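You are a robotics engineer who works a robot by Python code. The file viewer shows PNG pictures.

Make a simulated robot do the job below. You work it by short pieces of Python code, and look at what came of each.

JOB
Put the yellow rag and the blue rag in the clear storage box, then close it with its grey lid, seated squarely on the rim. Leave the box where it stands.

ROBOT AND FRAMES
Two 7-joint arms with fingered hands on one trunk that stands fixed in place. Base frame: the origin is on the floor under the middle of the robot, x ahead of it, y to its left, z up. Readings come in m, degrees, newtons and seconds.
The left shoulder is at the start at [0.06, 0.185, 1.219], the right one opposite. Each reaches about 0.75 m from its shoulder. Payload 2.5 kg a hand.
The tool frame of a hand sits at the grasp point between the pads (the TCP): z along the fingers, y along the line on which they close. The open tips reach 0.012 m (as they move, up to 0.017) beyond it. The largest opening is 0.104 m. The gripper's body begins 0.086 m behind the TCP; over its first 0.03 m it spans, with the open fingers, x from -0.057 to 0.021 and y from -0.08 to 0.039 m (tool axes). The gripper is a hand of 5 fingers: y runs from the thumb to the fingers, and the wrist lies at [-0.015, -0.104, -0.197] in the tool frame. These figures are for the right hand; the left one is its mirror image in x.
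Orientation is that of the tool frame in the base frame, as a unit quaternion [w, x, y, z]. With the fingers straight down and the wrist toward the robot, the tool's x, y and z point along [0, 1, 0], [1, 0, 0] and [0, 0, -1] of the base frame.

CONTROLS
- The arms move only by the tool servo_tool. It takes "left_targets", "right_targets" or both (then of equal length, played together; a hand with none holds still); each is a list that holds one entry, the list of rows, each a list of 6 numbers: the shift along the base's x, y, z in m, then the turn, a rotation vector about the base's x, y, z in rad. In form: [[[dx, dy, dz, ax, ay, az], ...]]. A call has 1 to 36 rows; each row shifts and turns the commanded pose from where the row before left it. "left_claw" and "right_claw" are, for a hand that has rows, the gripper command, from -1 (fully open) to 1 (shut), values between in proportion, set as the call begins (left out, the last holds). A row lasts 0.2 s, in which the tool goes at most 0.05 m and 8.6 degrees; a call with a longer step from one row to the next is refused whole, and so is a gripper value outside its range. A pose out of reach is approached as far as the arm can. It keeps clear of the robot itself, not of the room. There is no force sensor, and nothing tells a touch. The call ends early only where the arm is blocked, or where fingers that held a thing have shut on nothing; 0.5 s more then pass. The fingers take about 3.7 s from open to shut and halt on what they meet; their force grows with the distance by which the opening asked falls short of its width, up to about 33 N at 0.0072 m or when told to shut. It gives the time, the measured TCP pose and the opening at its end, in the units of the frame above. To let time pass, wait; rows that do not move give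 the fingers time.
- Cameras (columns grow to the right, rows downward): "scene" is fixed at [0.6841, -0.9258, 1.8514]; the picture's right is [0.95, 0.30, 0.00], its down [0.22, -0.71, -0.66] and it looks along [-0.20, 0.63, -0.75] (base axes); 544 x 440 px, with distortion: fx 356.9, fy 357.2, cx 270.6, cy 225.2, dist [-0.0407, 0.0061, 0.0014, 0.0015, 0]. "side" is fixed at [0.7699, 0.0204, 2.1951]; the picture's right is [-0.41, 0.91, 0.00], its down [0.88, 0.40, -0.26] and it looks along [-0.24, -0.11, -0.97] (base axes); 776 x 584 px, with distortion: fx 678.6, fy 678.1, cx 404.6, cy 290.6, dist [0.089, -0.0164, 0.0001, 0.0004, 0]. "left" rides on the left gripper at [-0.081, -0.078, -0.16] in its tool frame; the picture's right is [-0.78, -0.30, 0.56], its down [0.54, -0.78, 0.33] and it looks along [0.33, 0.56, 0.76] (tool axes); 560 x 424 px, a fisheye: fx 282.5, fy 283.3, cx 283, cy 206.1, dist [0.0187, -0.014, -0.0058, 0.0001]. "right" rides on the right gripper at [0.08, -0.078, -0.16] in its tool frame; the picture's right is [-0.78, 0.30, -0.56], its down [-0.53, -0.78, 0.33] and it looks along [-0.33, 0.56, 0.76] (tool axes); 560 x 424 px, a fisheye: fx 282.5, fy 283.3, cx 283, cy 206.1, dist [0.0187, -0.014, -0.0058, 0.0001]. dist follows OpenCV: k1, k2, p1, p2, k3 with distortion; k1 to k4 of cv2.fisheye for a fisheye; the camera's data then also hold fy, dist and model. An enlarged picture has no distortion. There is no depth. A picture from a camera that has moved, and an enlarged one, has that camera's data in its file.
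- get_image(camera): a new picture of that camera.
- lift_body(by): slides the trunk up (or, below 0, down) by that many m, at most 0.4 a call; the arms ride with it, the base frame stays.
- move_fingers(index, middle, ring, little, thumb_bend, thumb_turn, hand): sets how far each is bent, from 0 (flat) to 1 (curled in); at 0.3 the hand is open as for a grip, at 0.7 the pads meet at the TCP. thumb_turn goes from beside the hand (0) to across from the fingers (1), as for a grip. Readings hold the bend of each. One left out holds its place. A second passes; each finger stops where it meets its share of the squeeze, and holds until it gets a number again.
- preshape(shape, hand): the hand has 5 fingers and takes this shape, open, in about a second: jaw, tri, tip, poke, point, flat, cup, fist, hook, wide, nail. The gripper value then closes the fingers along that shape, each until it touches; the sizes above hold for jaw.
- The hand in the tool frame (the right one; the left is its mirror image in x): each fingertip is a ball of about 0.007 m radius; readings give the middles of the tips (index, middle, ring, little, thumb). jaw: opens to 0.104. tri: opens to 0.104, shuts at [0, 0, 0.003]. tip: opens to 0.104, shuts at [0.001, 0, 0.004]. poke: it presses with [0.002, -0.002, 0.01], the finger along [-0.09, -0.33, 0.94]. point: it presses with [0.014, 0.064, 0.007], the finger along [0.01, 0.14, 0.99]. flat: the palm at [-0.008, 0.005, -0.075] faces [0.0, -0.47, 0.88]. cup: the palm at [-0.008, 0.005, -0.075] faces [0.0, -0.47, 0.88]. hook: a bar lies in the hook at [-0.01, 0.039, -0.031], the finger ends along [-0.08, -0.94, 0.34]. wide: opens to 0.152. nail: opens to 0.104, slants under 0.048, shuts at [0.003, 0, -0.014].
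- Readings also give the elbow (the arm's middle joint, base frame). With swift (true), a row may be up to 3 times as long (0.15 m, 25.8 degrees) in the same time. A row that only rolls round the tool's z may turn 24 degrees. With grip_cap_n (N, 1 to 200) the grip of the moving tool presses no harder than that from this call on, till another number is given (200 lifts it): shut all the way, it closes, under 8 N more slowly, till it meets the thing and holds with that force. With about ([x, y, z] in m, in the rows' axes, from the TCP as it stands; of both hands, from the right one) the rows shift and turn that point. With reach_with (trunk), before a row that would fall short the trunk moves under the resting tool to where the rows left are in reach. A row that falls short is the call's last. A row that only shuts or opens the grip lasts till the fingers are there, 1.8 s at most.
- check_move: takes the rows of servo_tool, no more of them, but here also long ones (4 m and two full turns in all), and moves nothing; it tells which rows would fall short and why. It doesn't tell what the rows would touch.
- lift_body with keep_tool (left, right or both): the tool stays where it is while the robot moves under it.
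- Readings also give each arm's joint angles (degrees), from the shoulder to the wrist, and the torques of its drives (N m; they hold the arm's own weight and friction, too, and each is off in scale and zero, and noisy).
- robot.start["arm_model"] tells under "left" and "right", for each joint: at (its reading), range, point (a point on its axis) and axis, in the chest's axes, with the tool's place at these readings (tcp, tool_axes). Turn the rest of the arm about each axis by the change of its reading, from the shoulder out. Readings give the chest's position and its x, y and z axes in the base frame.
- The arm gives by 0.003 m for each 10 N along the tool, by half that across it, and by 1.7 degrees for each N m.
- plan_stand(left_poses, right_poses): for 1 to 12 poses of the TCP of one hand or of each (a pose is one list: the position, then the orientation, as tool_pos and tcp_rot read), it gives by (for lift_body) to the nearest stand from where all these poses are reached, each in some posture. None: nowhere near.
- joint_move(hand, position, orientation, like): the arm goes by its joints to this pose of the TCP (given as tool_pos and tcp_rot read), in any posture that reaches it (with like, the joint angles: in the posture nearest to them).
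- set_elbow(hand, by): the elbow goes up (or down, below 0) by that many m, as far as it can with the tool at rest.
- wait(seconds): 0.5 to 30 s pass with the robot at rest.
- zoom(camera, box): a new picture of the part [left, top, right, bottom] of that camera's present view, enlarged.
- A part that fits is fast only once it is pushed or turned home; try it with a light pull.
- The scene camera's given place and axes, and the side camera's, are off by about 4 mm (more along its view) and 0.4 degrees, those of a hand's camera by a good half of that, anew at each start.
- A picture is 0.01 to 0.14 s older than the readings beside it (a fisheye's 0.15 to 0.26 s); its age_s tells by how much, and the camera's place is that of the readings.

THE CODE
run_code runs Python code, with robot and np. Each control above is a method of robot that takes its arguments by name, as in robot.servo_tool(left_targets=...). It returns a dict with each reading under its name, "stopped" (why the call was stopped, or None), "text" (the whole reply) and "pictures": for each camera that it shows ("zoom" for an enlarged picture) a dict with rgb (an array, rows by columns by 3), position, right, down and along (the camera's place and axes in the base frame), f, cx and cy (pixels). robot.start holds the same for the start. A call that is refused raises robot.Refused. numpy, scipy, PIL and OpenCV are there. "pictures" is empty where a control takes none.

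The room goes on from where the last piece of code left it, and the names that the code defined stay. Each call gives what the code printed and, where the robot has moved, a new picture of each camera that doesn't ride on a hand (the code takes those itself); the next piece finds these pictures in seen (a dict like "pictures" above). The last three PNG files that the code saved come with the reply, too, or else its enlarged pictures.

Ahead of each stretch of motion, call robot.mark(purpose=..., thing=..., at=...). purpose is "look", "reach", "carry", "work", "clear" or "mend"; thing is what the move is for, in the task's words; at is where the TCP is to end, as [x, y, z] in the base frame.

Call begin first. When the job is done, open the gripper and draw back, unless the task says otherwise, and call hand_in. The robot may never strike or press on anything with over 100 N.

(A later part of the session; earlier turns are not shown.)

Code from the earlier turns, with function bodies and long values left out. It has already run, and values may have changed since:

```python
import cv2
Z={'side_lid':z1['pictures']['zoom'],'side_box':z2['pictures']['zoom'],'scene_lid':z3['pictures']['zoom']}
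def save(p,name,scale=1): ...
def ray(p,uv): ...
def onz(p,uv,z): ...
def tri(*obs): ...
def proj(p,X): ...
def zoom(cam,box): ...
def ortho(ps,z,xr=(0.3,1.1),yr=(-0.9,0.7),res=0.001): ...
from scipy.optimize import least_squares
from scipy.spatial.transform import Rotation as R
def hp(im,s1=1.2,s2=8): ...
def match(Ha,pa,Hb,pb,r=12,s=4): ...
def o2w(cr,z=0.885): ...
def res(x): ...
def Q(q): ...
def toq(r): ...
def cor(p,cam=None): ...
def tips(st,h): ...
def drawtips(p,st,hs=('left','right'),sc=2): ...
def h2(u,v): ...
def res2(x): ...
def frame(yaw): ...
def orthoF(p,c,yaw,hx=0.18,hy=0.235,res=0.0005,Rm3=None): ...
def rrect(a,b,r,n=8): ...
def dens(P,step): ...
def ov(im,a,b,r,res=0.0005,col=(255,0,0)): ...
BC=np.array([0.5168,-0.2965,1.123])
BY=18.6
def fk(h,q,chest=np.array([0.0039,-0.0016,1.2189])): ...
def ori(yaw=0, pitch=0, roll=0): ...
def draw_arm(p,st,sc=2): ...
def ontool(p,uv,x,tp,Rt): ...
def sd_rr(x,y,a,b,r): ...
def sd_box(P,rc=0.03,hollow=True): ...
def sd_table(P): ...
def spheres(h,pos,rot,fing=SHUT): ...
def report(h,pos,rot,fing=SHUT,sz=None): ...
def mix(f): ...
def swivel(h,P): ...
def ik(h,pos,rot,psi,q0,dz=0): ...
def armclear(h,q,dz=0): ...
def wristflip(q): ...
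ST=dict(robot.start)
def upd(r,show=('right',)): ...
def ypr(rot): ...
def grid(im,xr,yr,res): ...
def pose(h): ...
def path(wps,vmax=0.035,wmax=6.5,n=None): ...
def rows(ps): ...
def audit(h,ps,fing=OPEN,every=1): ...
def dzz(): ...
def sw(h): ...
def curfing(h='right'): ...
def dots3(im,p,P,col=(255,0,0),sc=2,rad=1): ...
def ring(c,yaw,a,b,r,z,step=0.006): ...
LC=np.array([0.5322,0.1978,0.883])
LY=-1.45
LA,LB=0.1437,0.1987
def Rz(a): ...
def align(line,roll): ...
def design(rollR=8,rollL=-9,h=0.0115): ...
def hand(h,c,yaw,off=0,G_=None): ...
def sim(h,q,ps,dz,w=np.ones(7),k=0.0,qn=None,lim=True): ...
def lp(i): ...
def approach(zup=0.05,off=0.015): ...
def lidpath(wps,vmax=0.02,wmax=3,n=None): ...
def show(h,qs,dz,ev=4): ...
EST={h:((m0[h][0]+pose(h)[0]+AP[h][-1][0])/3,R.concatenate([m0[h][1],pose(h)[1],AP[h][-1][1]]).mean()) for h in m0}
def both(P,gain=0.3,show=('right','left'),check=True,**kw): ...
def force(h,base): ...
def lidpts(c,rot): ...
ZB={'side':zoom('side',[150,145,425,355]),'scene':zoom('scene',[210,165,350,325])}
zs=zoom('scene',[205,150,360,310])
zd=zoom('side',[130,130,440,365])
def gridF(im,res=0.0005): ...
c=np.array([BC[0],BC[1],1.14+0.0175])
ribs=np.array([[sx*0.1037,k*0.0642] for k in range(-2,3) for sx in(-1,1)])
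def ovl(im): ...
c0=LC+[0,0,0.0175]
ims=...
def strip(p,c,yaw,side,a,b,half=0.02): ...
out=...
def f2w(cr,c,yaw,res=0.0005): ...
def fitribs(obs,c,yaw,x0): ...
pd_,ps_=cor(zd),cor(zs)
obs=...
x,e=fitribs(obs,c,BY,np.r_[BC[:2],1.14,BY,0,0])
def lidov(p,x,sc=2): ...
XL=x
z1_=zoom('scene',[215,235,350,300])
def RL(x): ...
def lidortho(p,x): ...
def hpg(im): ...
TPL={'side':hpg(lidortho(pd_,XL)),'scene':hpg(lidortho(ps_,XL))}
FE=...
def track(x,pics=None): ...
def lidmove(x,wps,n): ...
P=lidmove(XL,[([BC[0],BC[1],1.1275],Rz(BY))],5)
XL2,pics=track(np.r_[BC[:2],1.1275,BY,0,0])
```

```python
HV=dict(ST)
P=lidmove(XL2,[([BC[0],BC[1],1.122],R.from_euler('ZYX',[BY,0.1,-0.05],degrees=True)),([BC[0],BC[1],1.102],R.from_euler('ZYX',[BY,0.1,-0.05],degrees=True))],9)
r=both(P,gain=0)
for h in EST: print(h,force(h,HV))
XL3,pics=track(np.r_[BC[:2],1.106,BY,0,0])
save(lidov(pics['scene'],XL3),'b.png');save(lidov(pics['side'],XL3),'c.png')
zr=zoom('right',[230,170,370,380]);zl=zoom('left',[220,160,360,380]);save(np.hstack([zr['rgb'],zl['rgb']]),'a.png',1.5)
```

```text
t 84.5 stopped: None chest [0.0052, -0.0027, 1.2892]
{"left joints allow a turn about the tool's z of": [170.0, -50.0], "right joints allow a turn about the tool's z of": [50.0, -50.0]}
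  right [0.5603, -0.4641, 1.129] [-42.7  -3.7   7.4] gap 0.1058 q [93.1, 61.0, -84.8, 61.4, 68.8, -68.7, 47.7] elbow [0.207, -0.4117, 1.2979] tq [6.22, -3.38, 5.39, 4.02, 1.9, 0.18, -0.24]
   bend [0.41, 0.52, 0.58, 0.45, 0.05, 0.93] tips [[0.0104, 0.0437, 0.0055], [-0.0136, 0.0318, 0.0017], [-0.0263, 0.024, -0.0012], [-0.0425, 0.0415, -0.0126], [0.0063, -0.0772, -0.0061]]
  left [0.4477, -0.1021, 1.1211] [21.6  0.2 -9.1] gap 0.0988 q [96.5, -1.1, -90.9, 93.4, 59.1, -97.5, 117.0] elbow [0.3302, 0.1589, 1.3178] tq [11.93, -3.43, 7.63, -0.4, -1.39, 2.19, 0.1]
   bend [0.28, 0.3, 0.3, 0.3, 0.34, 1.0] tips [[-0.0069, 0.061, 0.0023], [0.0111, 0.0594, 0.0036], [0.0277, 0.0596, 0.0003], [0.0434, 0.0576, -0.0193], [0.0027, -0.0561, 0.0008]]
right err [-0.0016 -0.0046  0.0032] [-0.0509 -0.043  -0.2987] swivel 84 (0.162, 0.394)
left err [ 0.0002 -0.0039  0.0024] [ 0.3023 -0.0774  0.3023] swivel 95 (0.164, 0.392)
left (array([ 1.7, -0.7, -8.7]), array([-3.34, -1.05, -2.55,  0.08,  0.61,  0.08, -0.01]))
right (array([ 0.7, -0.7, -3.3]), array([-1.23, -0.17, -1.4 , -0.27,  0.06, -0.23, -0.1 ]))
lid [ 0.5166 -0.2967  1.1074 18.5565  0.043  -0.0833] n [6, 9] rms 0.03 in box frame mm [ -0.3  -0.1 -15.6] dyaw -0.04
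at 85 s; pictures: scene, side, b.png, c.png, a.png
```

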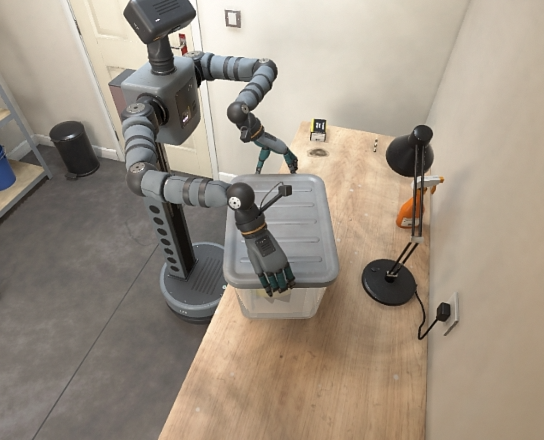

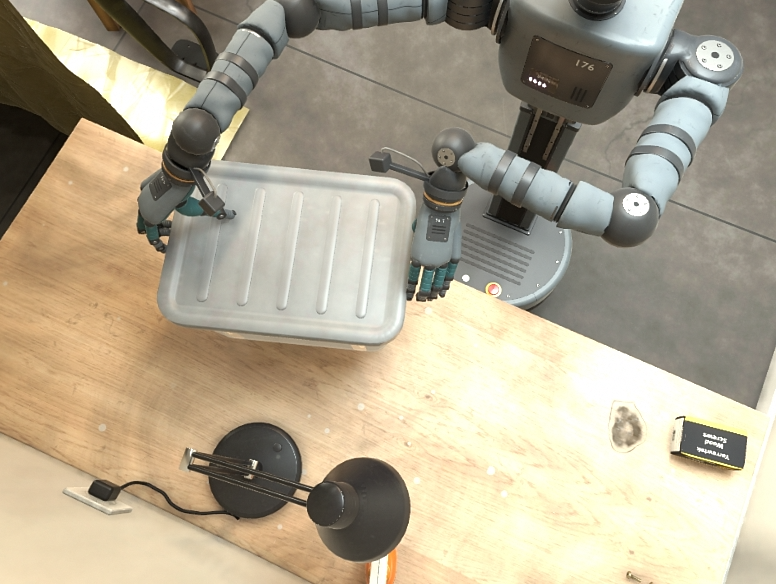

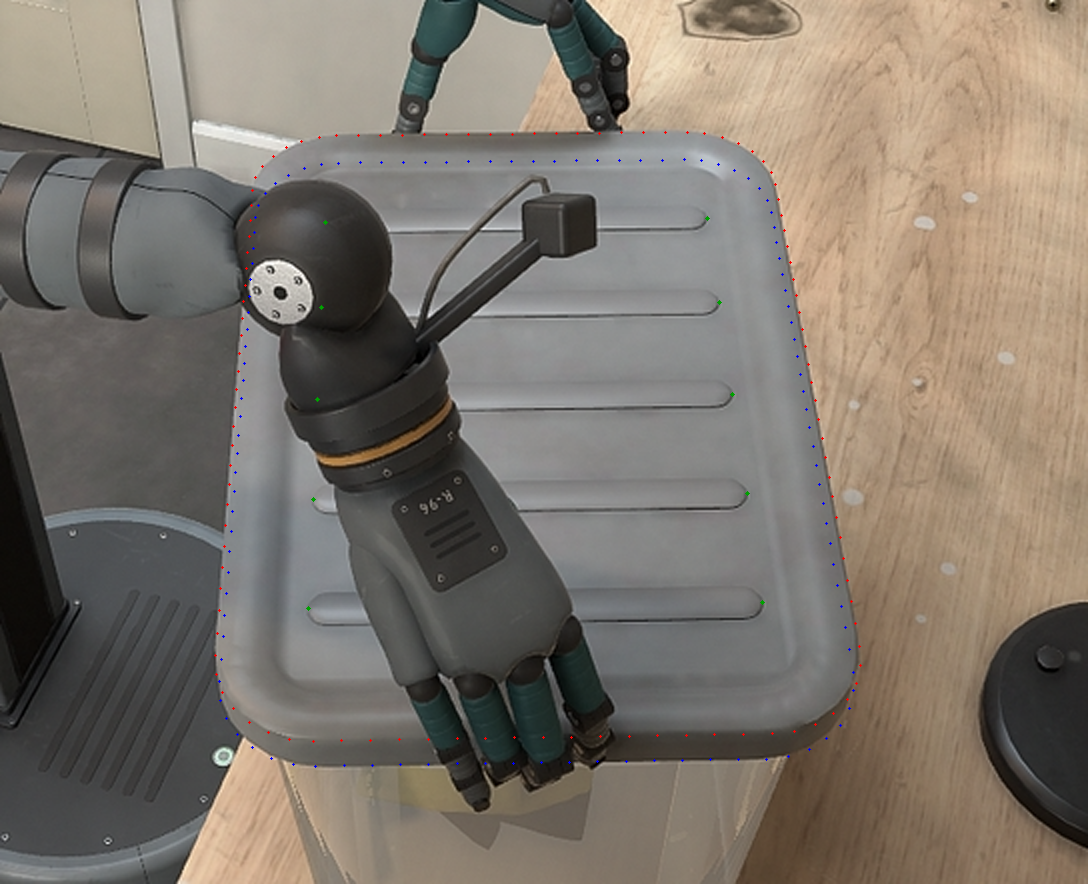

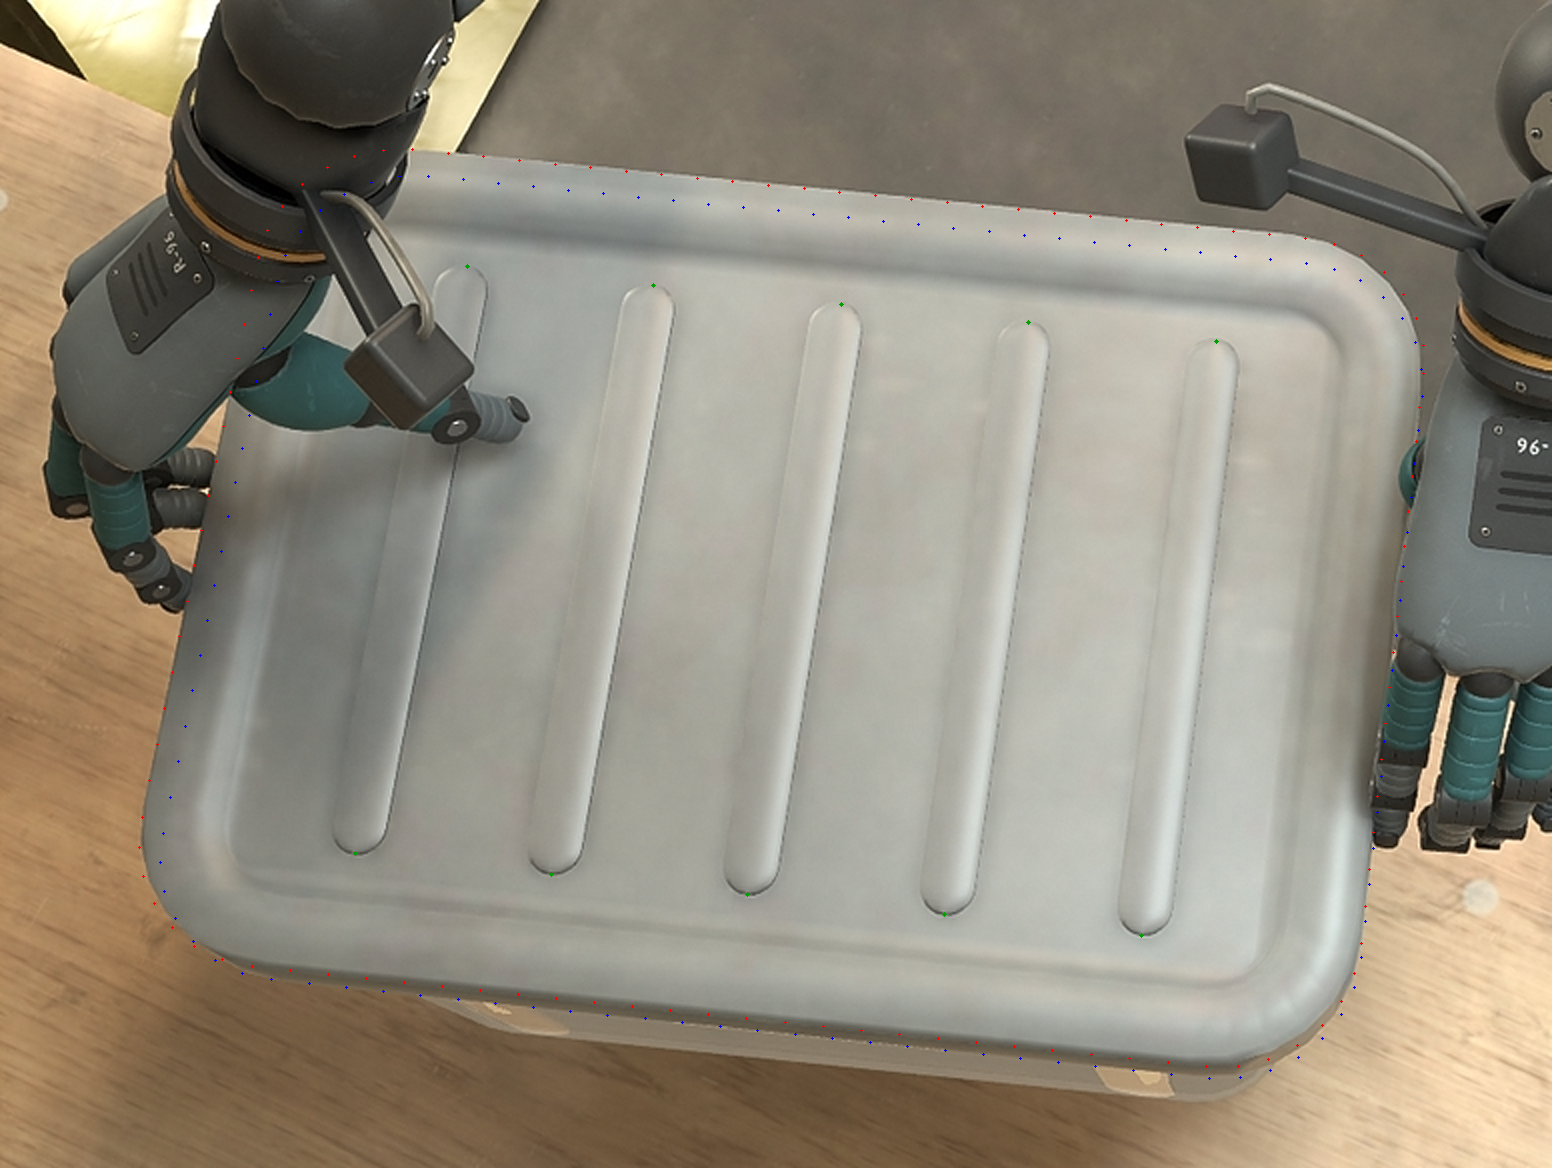

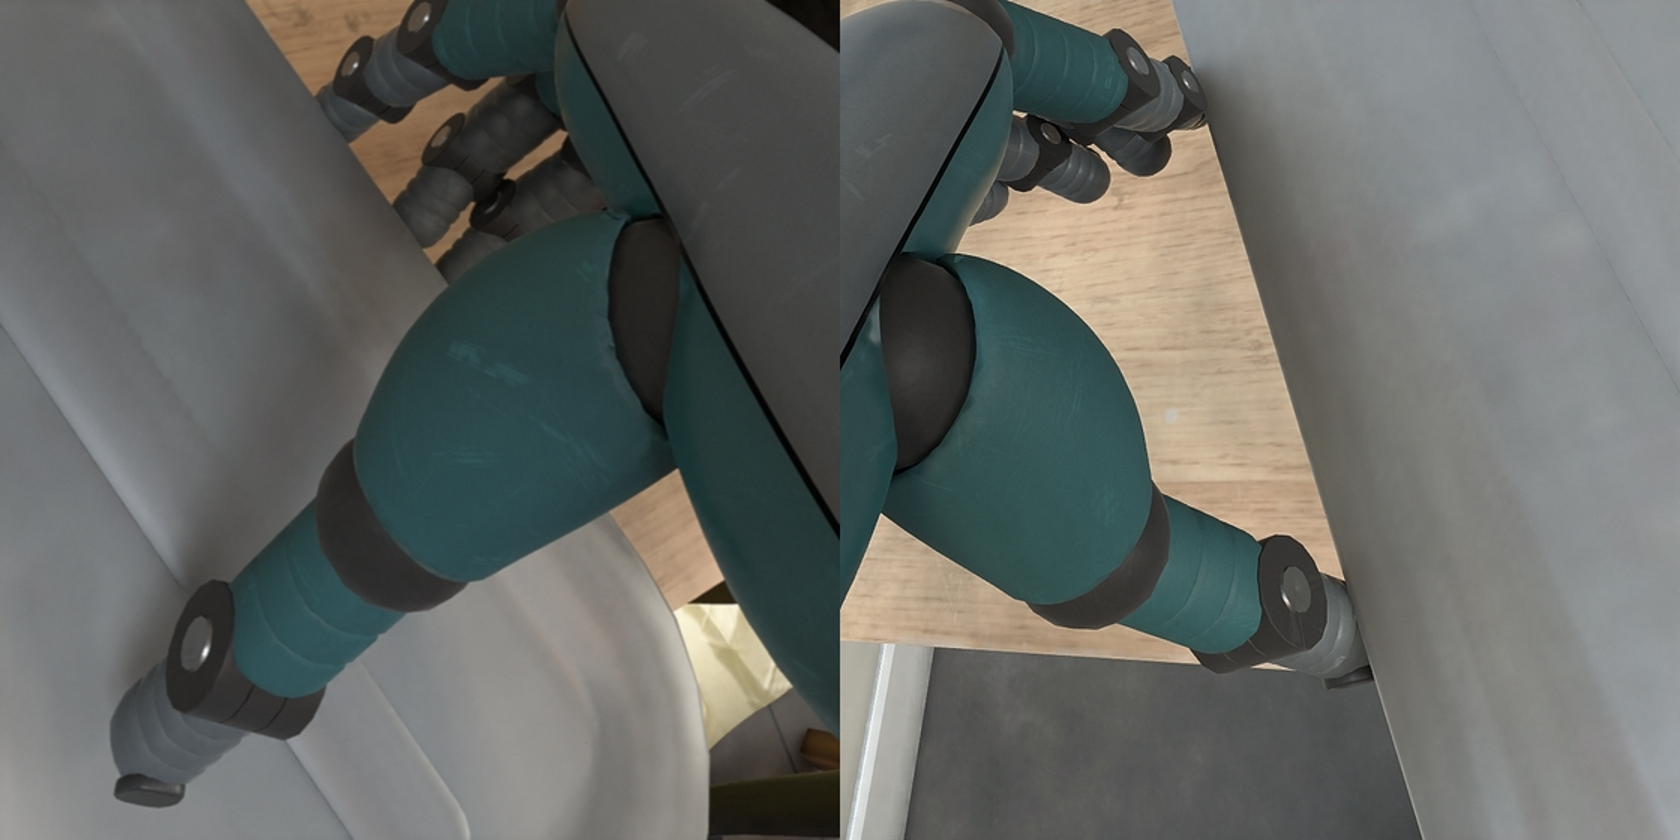

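```python
ex,ey=frame(BY);up=np.array([0,0,1.])
P={}
for h,s_ in(('left',1),('right',-1)):
    p,r0=EST[h];r1=R.from_rotvec(ex*np.radians(6))*r0 if h=='left' else r0
    rm=R.concatenate([r0,r1]).mean()
    P[h]=path([(p,r0),(p+s_*ey*0.013+up*0.005,r0),(p+s_*ey*0.014+up*0.024,r0),(p+s_*ey*0.003+up*0.037,rm),(p-s_*ey*0.011+up*0.035,r1)],n=11)
robot.mark(purpose='work',thing='grey lid',at=(P['right'][-1][0]-up*0.012).round(3).tolist())
r=both(P,gain=1.0)
FR=dict(ST)
for h in EST: print(h,Rz(BY).inv().apply(tips(ST,h)-[BC[0],BC[1],0]))
zs=zoom('scene',[205,150,360,310]);zd=zoom('side',[130,130,440,365])
XL4,pics=track(XL3,{'scene':cor(zs),'side':cor(zd)})
save(lidov(pics['scene'],XL4),'b.png');save(lidov(pics['side'],XL4),'c.png')
```

```text
t 88.0 stopped: None chest [0.0054, -0.0023, 1.2879]
{"left joints allow a turn about the tool's z of": [150.0, -30.0], "right joints allow a turn about the tool's z of": [50.0, -60.0]}
  right [0.5575, -0.4449, 1.1615] [-42.   -4.2   7.5] gap 0.0942 q [96.6, 60.8, -82.9, 65.1, 68.4, -75.0, 48.7] elbow [0.2096, -0.4094, 1.3113] tq [7.27, -0.47, 5.74, -0.02, -0.34, 0.62, -0.07]
   bend [0.49, 0.51, 0.58, 0.45, 0.05, 0.93] tips [[0.0121, 0.0322, 0.0057], [-0.0113, 0.0322, 0.0042], [-0.028, 0.0231, -0.0003], [-0.0425, 0.0415, -0.0126], [0.0063, -0.0772, -0.0061]]
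  left [0.4519, -0.1131, 1.1545] [21.   0.3 -3.9] gap 0.1038 q [101.6, -6.7, -88.9, 83.8, 64.8, -100.6, 109.1] elbow [0.3209, 0.1348, 1.3399] tq [13.72, 0.24, 6.37, -1.17, -0.97, -0.21, -0.01]
   bend [0.3, 0.3, 0.3, 0.3, 0.3, 0.97] tips [[-0.0062, 0.059, 0.0031], [0.0111, 0.0594, 0.0036], [0.0277, 0.0596, 0.0003], [0.0434, 0.0576, -0.0193], [0.0, -0.0606, 0.0019]]
right err [-0.0009  0.0042  0.0007] [0.4128 0.2391 0.4996] swivel 81 (0.184, 0.409)
left err [ 0.0009 -0.0044  0.0008] [-0.5129 -0.1978 -0.3215] swivel 98 (0.192, 0.414)
left [[ 0.0562  0.1906  1.1522]
 [ 0.0559  0.2079  1.1505]
 [ 0.0554  0.2246  1.1527]
 [ 0.0525  0.2416  1.1711]
 [-0.0635  0.1918  1.1522]]
right [[ 0.0182 -0.1748  1.1551]
 [-0.0021 -0.1864  1.1535]
 [-0.0215 -0.1873  1.1565]
 [-0.0258 -0.2118  1.1654]
 [-0.0423 -0.0846  1.174 ]]
lid [ 0.516  -0.2957  1.1075 18.6501 -0.0052 -0.098 ] n [6, 9] rms 0.04 in box frame mm [ -0.5   1.  -15.5] dyaw 0.05
at 88 s; pictures: scene, side, b.png, c.png
```

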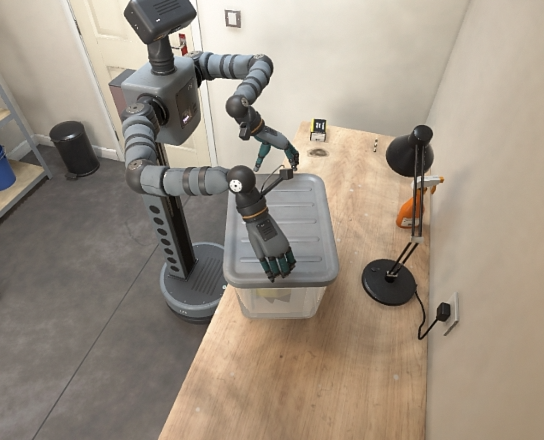

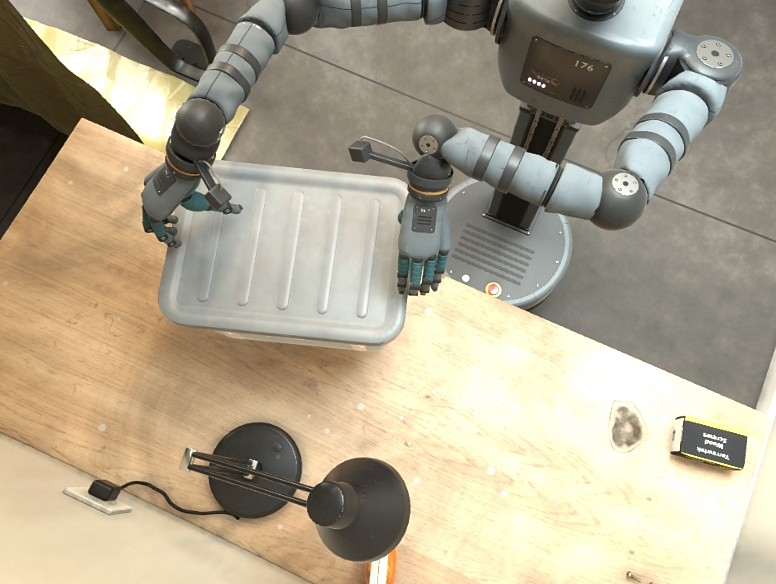

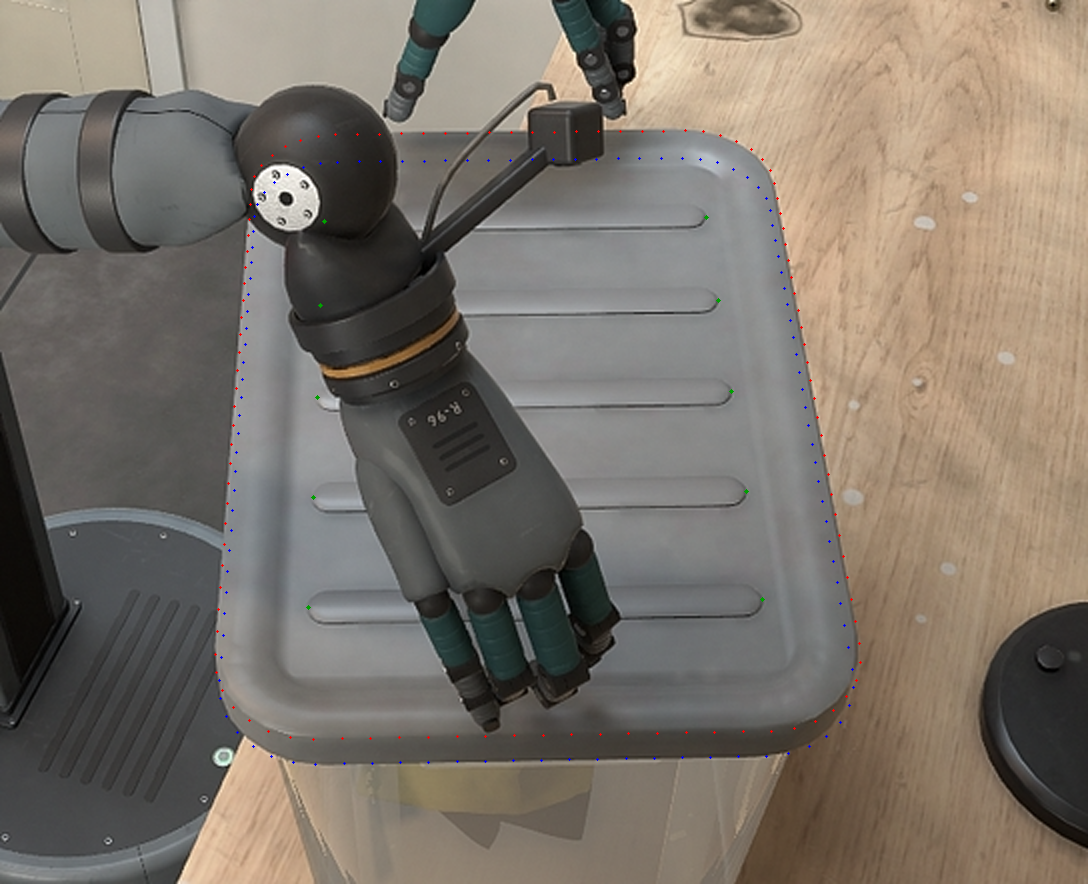

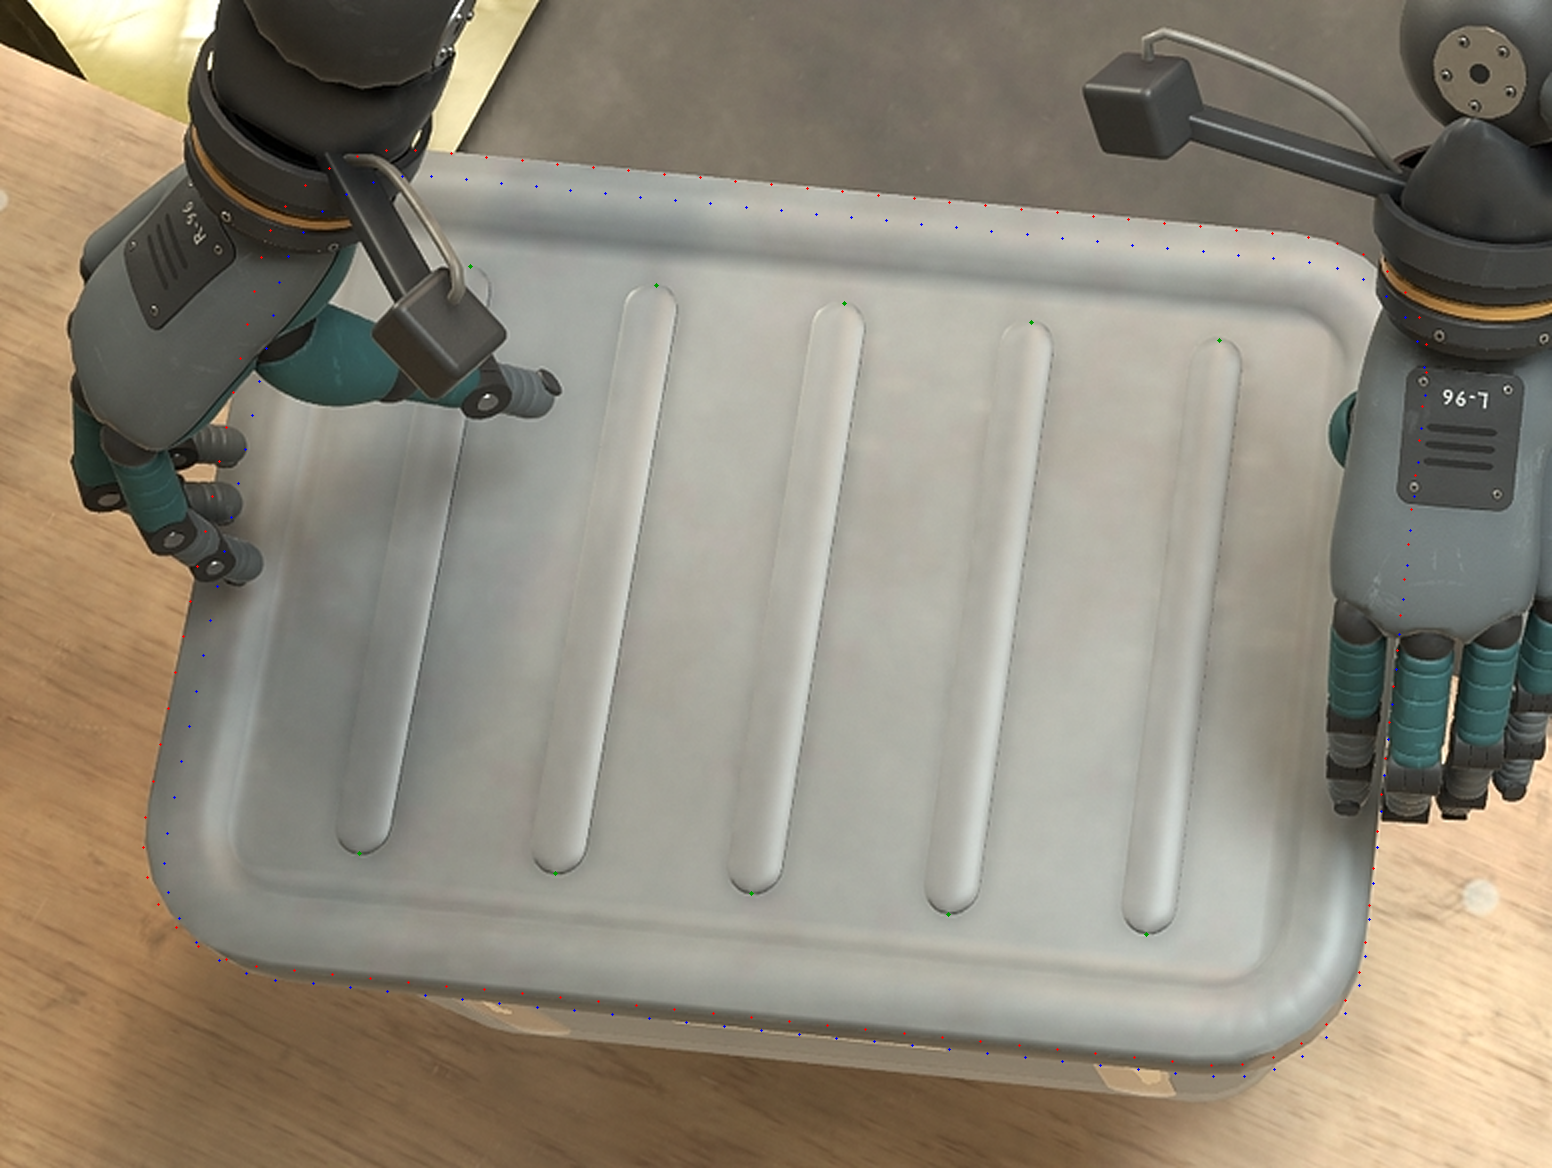

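```python
P={h:path([EST[h],(EST[h][0]+d,EST[h][1])],n=8) for h,d in(('left',-up*0.0222-ey*0.0005),('right',-up*0.0245))}
r=both(P,gain=0)
for h in EST: print(h,force(h,FR),Rz(BY).inv().apply(tips(ST,h)-[BC[0],BC[1],0]))
XL5,pics=track(XL4)
save(lidov(pics['scene'],XL5),'b.png')
```

```text
t 90.1 stopped: None chest [0.0021, -0.001, 1.2901]
{"left joints allow a turn about the tool's z of": [150.0, -30.0], "right joints allow a turn about the tool's z of": [50.0, -60.0]}
  right [0.5577, -0.4466, 1.1448] [-41.7  -3.2   7.8] gap 0.0942 q [93.7, 61.8, -82.9, 66.5, 67.4, -71.8, 50.2] elbow [0.202, -0.4155, 1.3003] tq [3.57, -0.7, 1.69, -0.05, 0.53, -0.72, -0.06]
   bend [0.49, 0.52, 0.58, 0.45, 0.04, 0.93] tips [[0.0121, 0.0322, 0.0057], [-0.0109, 0.031, 0.004], [-0.028, 0.0231, -0.0003], [-0.0425, 0.0415, -0.0126], [0.0063, -0.0772, -0.0061]]
  left [0.4518, -0.1127, 1.1361] [21.   0.3 -3.8] gap 0.0962 q [99.3, -7.0, -90.5, 83.4, 63.0, -99.2, 109.8] elbow [0.3242, 0.1323, 1.3305] tq [8.46, -0.16, 2.26, -0.68, 0.29, -0.22, -0.16]
   bend [0.31, 0.3, 0.3, 0.3, 0.33, 0.97] tips [[-0.0061, 0.0595, 0.0025], [0.0111, 0.0594, 0.0036], [0.0277, 0.0596, 0.0003], [0.0434, 0.0576, -0.0193], [-0.0001, -0.0599, 0.0007]]
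right err [ 0.0002 -0.0017  0.0078] [-0.4529 -0.9719  0.178 ] swivel 82 (0.172, 0.401)
left err [-0.0003  0.0009  0.0038] [ 0.0629  0.091  -0.0668] swivel 97 (0.176, 0.406)
left (array([  1.4,   0.6, -14.4]), array([-5.26, -0.4 , -4.11,  0.49,  1.26, -0.01, -0.15])) [[ 0.0567  0.1911  1.1343]
 [ 0.0559  0.2082  1.1321]
 [ 0.0554  0.225   1.1342]
 [ 0.0526  0.2419  1.1527]
 [-0.0628  0.1923  1.1351]]
right (array([-2.2,  1.4, -8.7]), array([-3.7 , -0.23, -4.05, -0.03,  0.87, -1.34,  0.01])) [[ 0.018  -0.1765  1.1391]
 [-0.0026 -0.187   1.1377]
 [-0.0216 -0.189   1.14  ]
 [-0.026  -0.2135  1.1492]
 [-0.043  -0.0863  1.1559]]
lid [ 0.5159 -0.2957  1.1074 18.646  -0.0063 -0.107 ] n [6, 9] rms 0.04 in box frame mm [ -0.5   1.1 -15.6] dyaw 0.05
at 90 s; pictures: scene, side, b.png
```

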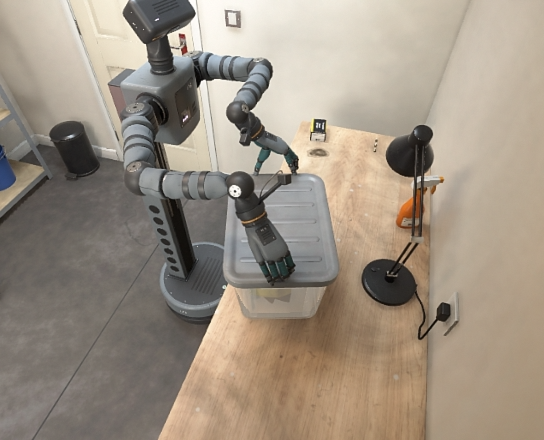

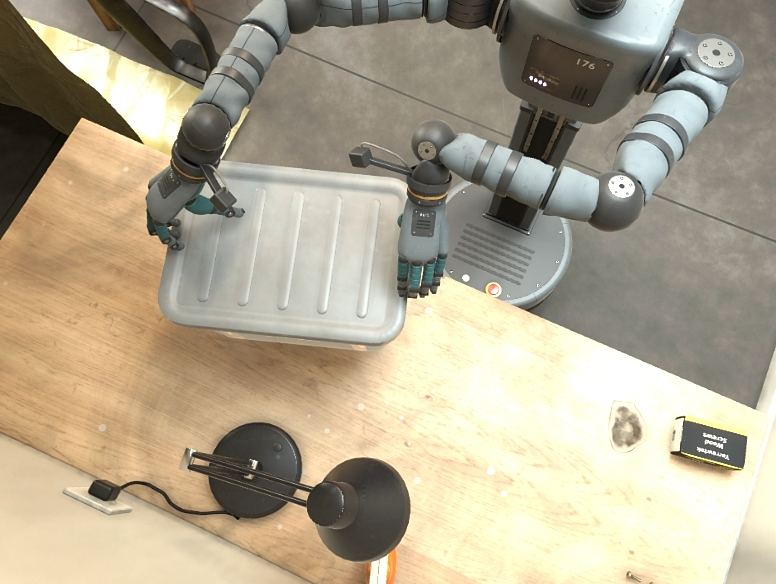

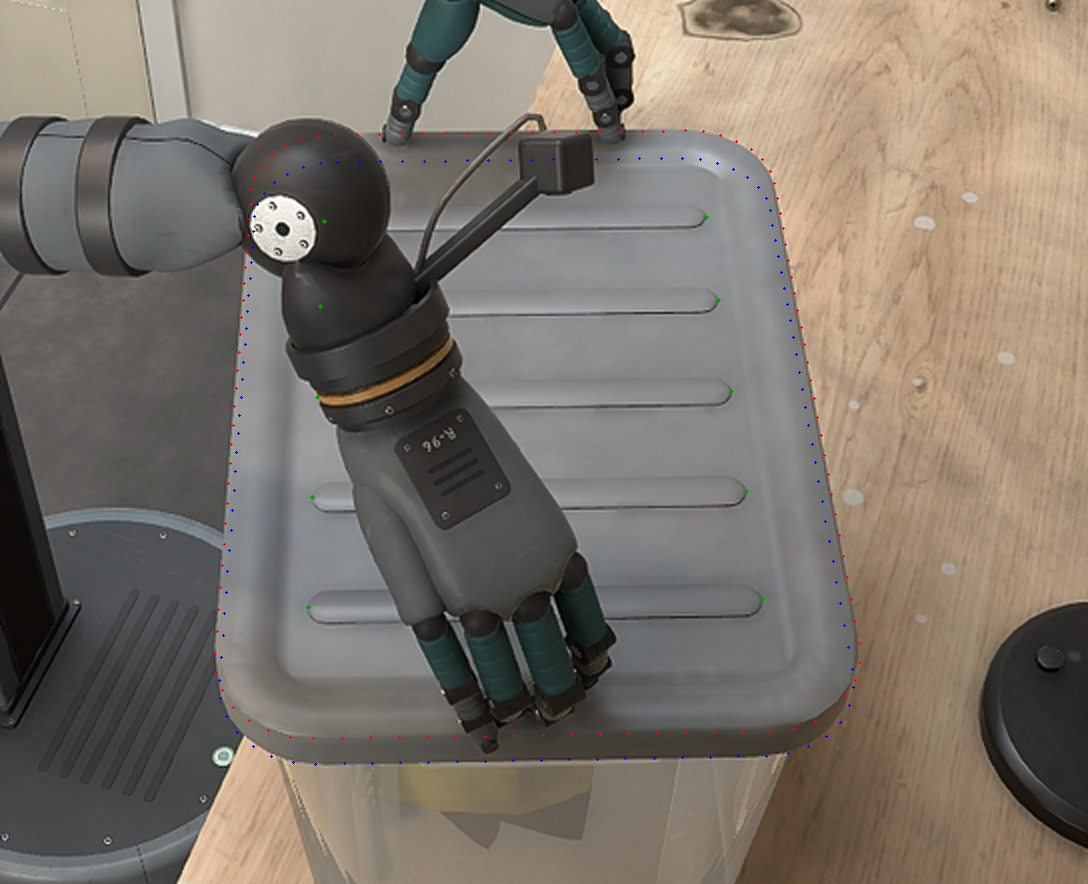

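```python
P={h:path([EST[h],(EST[h][0]+d,EST[h][1])],n=3) for h,d in(('left',-up*0.003),('right',-up*0.006))}
r=both(P,gain=0)
for h in EST: print(h,force(h,FR),Rz(BY).inv().apply(tips(ST,h)-[BC[0],BC[1],0]))
XL6,pics=track(XL5)
```

```text
t 91.6 stopped: None chest [-0.0015, -0.0017, 1.2884]
{"left joints allow a turn about the tool's z of": [150.0, -30.0], "right joints allow a turn about the tool's z of": [50.0, -60.0]}
  right [0.5588, -0.4481, 1.1432] [-41.8  -2.5   7.8] gap 0.0929 q [93.0, 61.4, -82.8, 65.8, 66.8, -70.6, 50.3] elbow [0.2054, -0.4146, 1.3014] tq [0.75, -1.12, -1.31, 0.22, 1.4, -1.4, -0.07]
   bend [0.5, 0.54, 0.58, 0.45, 0.04, 0.93] tips [[0.0113, 0.0314, 0.0064], [-0.0089, 0.0292, 0.0021], [-0.028, 0.0231, -0.0003], [-0.0425, 0.0415, -0.0126], [0.0063, -0.0772, -0.0061]]
  left [0.4507, -0.1146, 1.1362] [21.1  0.1 -4.1] gap 0.096 q [99.0, -7.3, -90.5, 82.4, 62.9, -99.0, 109.3] elbow [0.3232, 0.1293, 1.3296] tq [5.95, -0.7, -0.14, -0.49, 0.85, -0.08, -0.19]
   bend [0.3, 0.3, 0.3, 0.3, 0.35, 0.97] tips [[-0.0061, 0.0586, 0.0029], [0.0111, 0.0594, 0.0036], [0.0277, 0.0596, 0.0003], [0.0434, 0.0576, -0.0193], [-0.0006, -0.0601, 0.0012]]
right err [ 0.0013 -0.0032  0.0122] [-0.8822 -1.4017 -0.0126] swivel 82 (0.166, 0.396)
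left err [-0.0014 -0.001   0.0069] [-0.1923  0.1317  0.0875] swivel 97 (0.173, 0.403)
left (array([  2.7,   0.2, -22.2]), array([-7.77, -0.94, -6.51,  0.68,  1.82,  0.13, -0.18])) [[ 0.0542  0.1898  1.1339]
 [ 0.0542  0.2069  1.132 ]
 [ 0.0537  0.2237  1.1341]
 [ 0.0509  0.2406  1.1525]
 [-0.0646  0.1901  1.1349]]
right (array([ -2.2,   3. , -15.7]), array([-6.52, -0.65, -7.05,  0.24,  1.74, -2.02,  0.  ])) [[ 0.0175 -0.178   1.137 ]
 [-0.0014 -0.1865  1.1386]
 [-0.0212 -0.1908  1.1387]
 [-0.0256 -0.2151  1.1481]
 [-0.0422 -0.0878  1.1535]]
lid [ 0.516  -0.2956  1.1074 18.6462 -0.02   -0.1173] n [6, 9] rms 0.04 in box frame mm [ -0.5   1.1 -15.6] dyaw 0.05
at 92 s; pictures: scene, side, 201_zoom.png, 202_zoom.png
```

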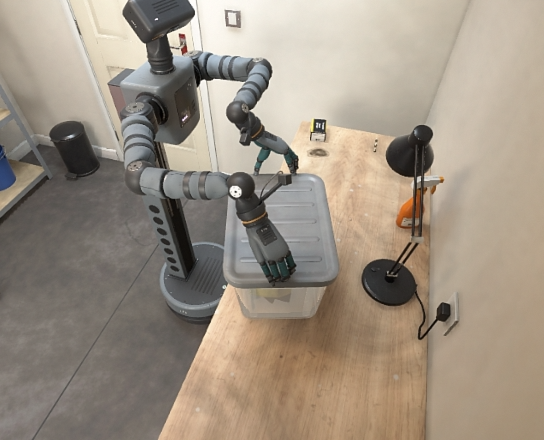

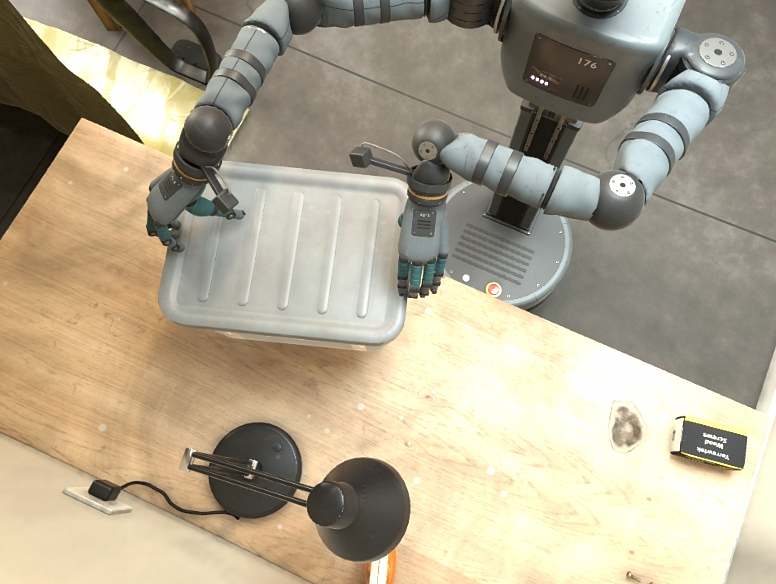

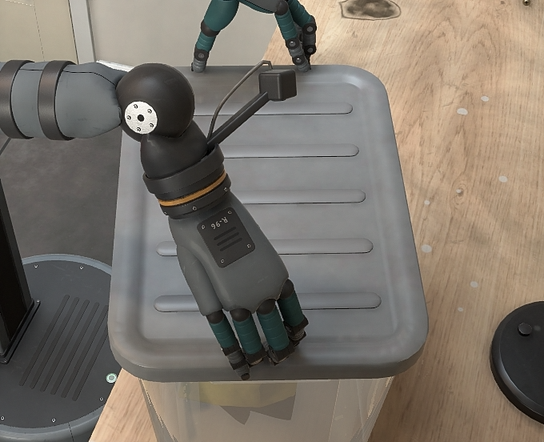

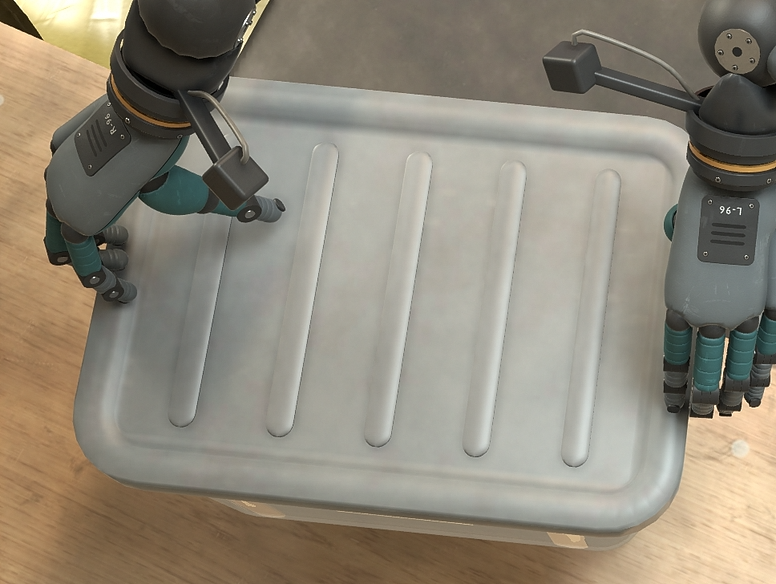

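```python
END={'right':(np.array([0.43,-0.53,1.28]),ori(-35,12,3)),'left':(np.array([0.44,0.10,1.26]),ori(5,8,0))}
robot.mark(purpose='clear',thing='grey lid',at=END['right'][0].tolist())
P={h:path([EST[h],(EST[h][0]+up*0.055,EST[h][1])],n=6) for h in EST}
r=both(P,gain=1.0,show=())
P={h:path([EST[h],END[h]],n=10) for h in EST}
r=both(P,gain=1.0,left_claw=-1,right_claw=-1)
XL7,pics=track(XL6)
# compare box base, and other things, with the start
zb1=zoom('scene',[200,165,360,330]);zb2=zoom('side',[140,130,440,370])
save(np.hstack([Z['scene_box']['rgb'],zb1['rgb']]),'a.png',1.7);save(np.hstack([Z['side_box']['rgb'],zb2['rgb']]),'b.png',1.2)
pr=robot.get_image(camera='right')['pictures']['right'];pl=robot.get_image(camera='left')['pictures']['left'];save(np.hstack([pl['rgb'],pr['rgb']]),'c.png',1.6)
```

```text
t 95.2 stopped: None chest [0.0052, -0.0039, 1.2885]
{"left joints allow a turn about the tool's z of": [150.0, -30.0], "right joints allow a turn about the tool's z of": [50.0, -60.0]}
right err [ 0.0001 -0.001   0.0004] [-0.0052 -0.0069  0.1042] swivel 77 (0.199, 0.417)
left err [-0.001  -0.0015 -0.0013] [ 0.4497  0.2426 -0.1602] swivel 102 (0.222, 0.435)
t 98.1 stopped: None chest [0.0042, -0.0017, 1.2885]
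{"left joints allow a turn about the tool's z of": [180.0, -130.0], "right joints allow a turn about the tool's z of": [110.0, -80.0]}
  right [0.4309, -0.5296, 1.2796] [-35.5  11.6   3.2] gap 0.0978 q [107.4, 87.5, -71.9, 89.6, 64.7, -83.1, 32.4] elbow [0.0859, -0.4548, 1.3023] tq [3.66, -1.93, 5.88, -0.07, -0.44, 0.91, 0.02]
   bend [0.31, 0.3, 0.3, 0.3, 0.34, 0.97] tips [[0.0055, 0.0576, 0.003], [-0.0105, 0.059, 0.004], [-0.0282, 0.0589, 0.0001], [-0.0424, 0.0575, -0.019], [0.0002, -0.0608, 0.0017]]
  left [0.4391, 0.1001, 1.2596] [ 5.1  7.9 -0.5] gap 0.1001 q [114.6, 42.0, -81.3, 120.1, 73.5, -96.2, 80.5] elbow [0.2509, 0.3535, 1.38] tq [11.9, -1.1, 6.32, -1.85, -1.1, 0.15, 0.01]
   bend [0.3, 0.3, 0.3, 0.3, 0.32, 0.97] tips [[-0.0063, 0.0585, 0.0034], [0.0111, 0.0594, 0.0036], [0.0277, 0.0596, 0.0003], [0.0434, 0.0576, -0.0193], [0.0004, -0.0598, 0.0019]]
right err [ 0.0009  0.0004 -0.0004] [ 0.4003  0.2082 -0.4399] swivel 63 (0.271, 0.465)
left err [-0.0009  0.0001 -0.0004] [-0.5193  0.02    0.0842] swivel 93 (0.372, 0.456)
lid [ 0.5159 -0.2957  1.1075 18.6488 -0.0008 -0.1113] n [6, 9] rms 0.05 in box frame mm [ -0.6   1.  -15.5] dyaw 0.05
at 102 s; pictures: scene, side, a.png, b.png, c.png
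```

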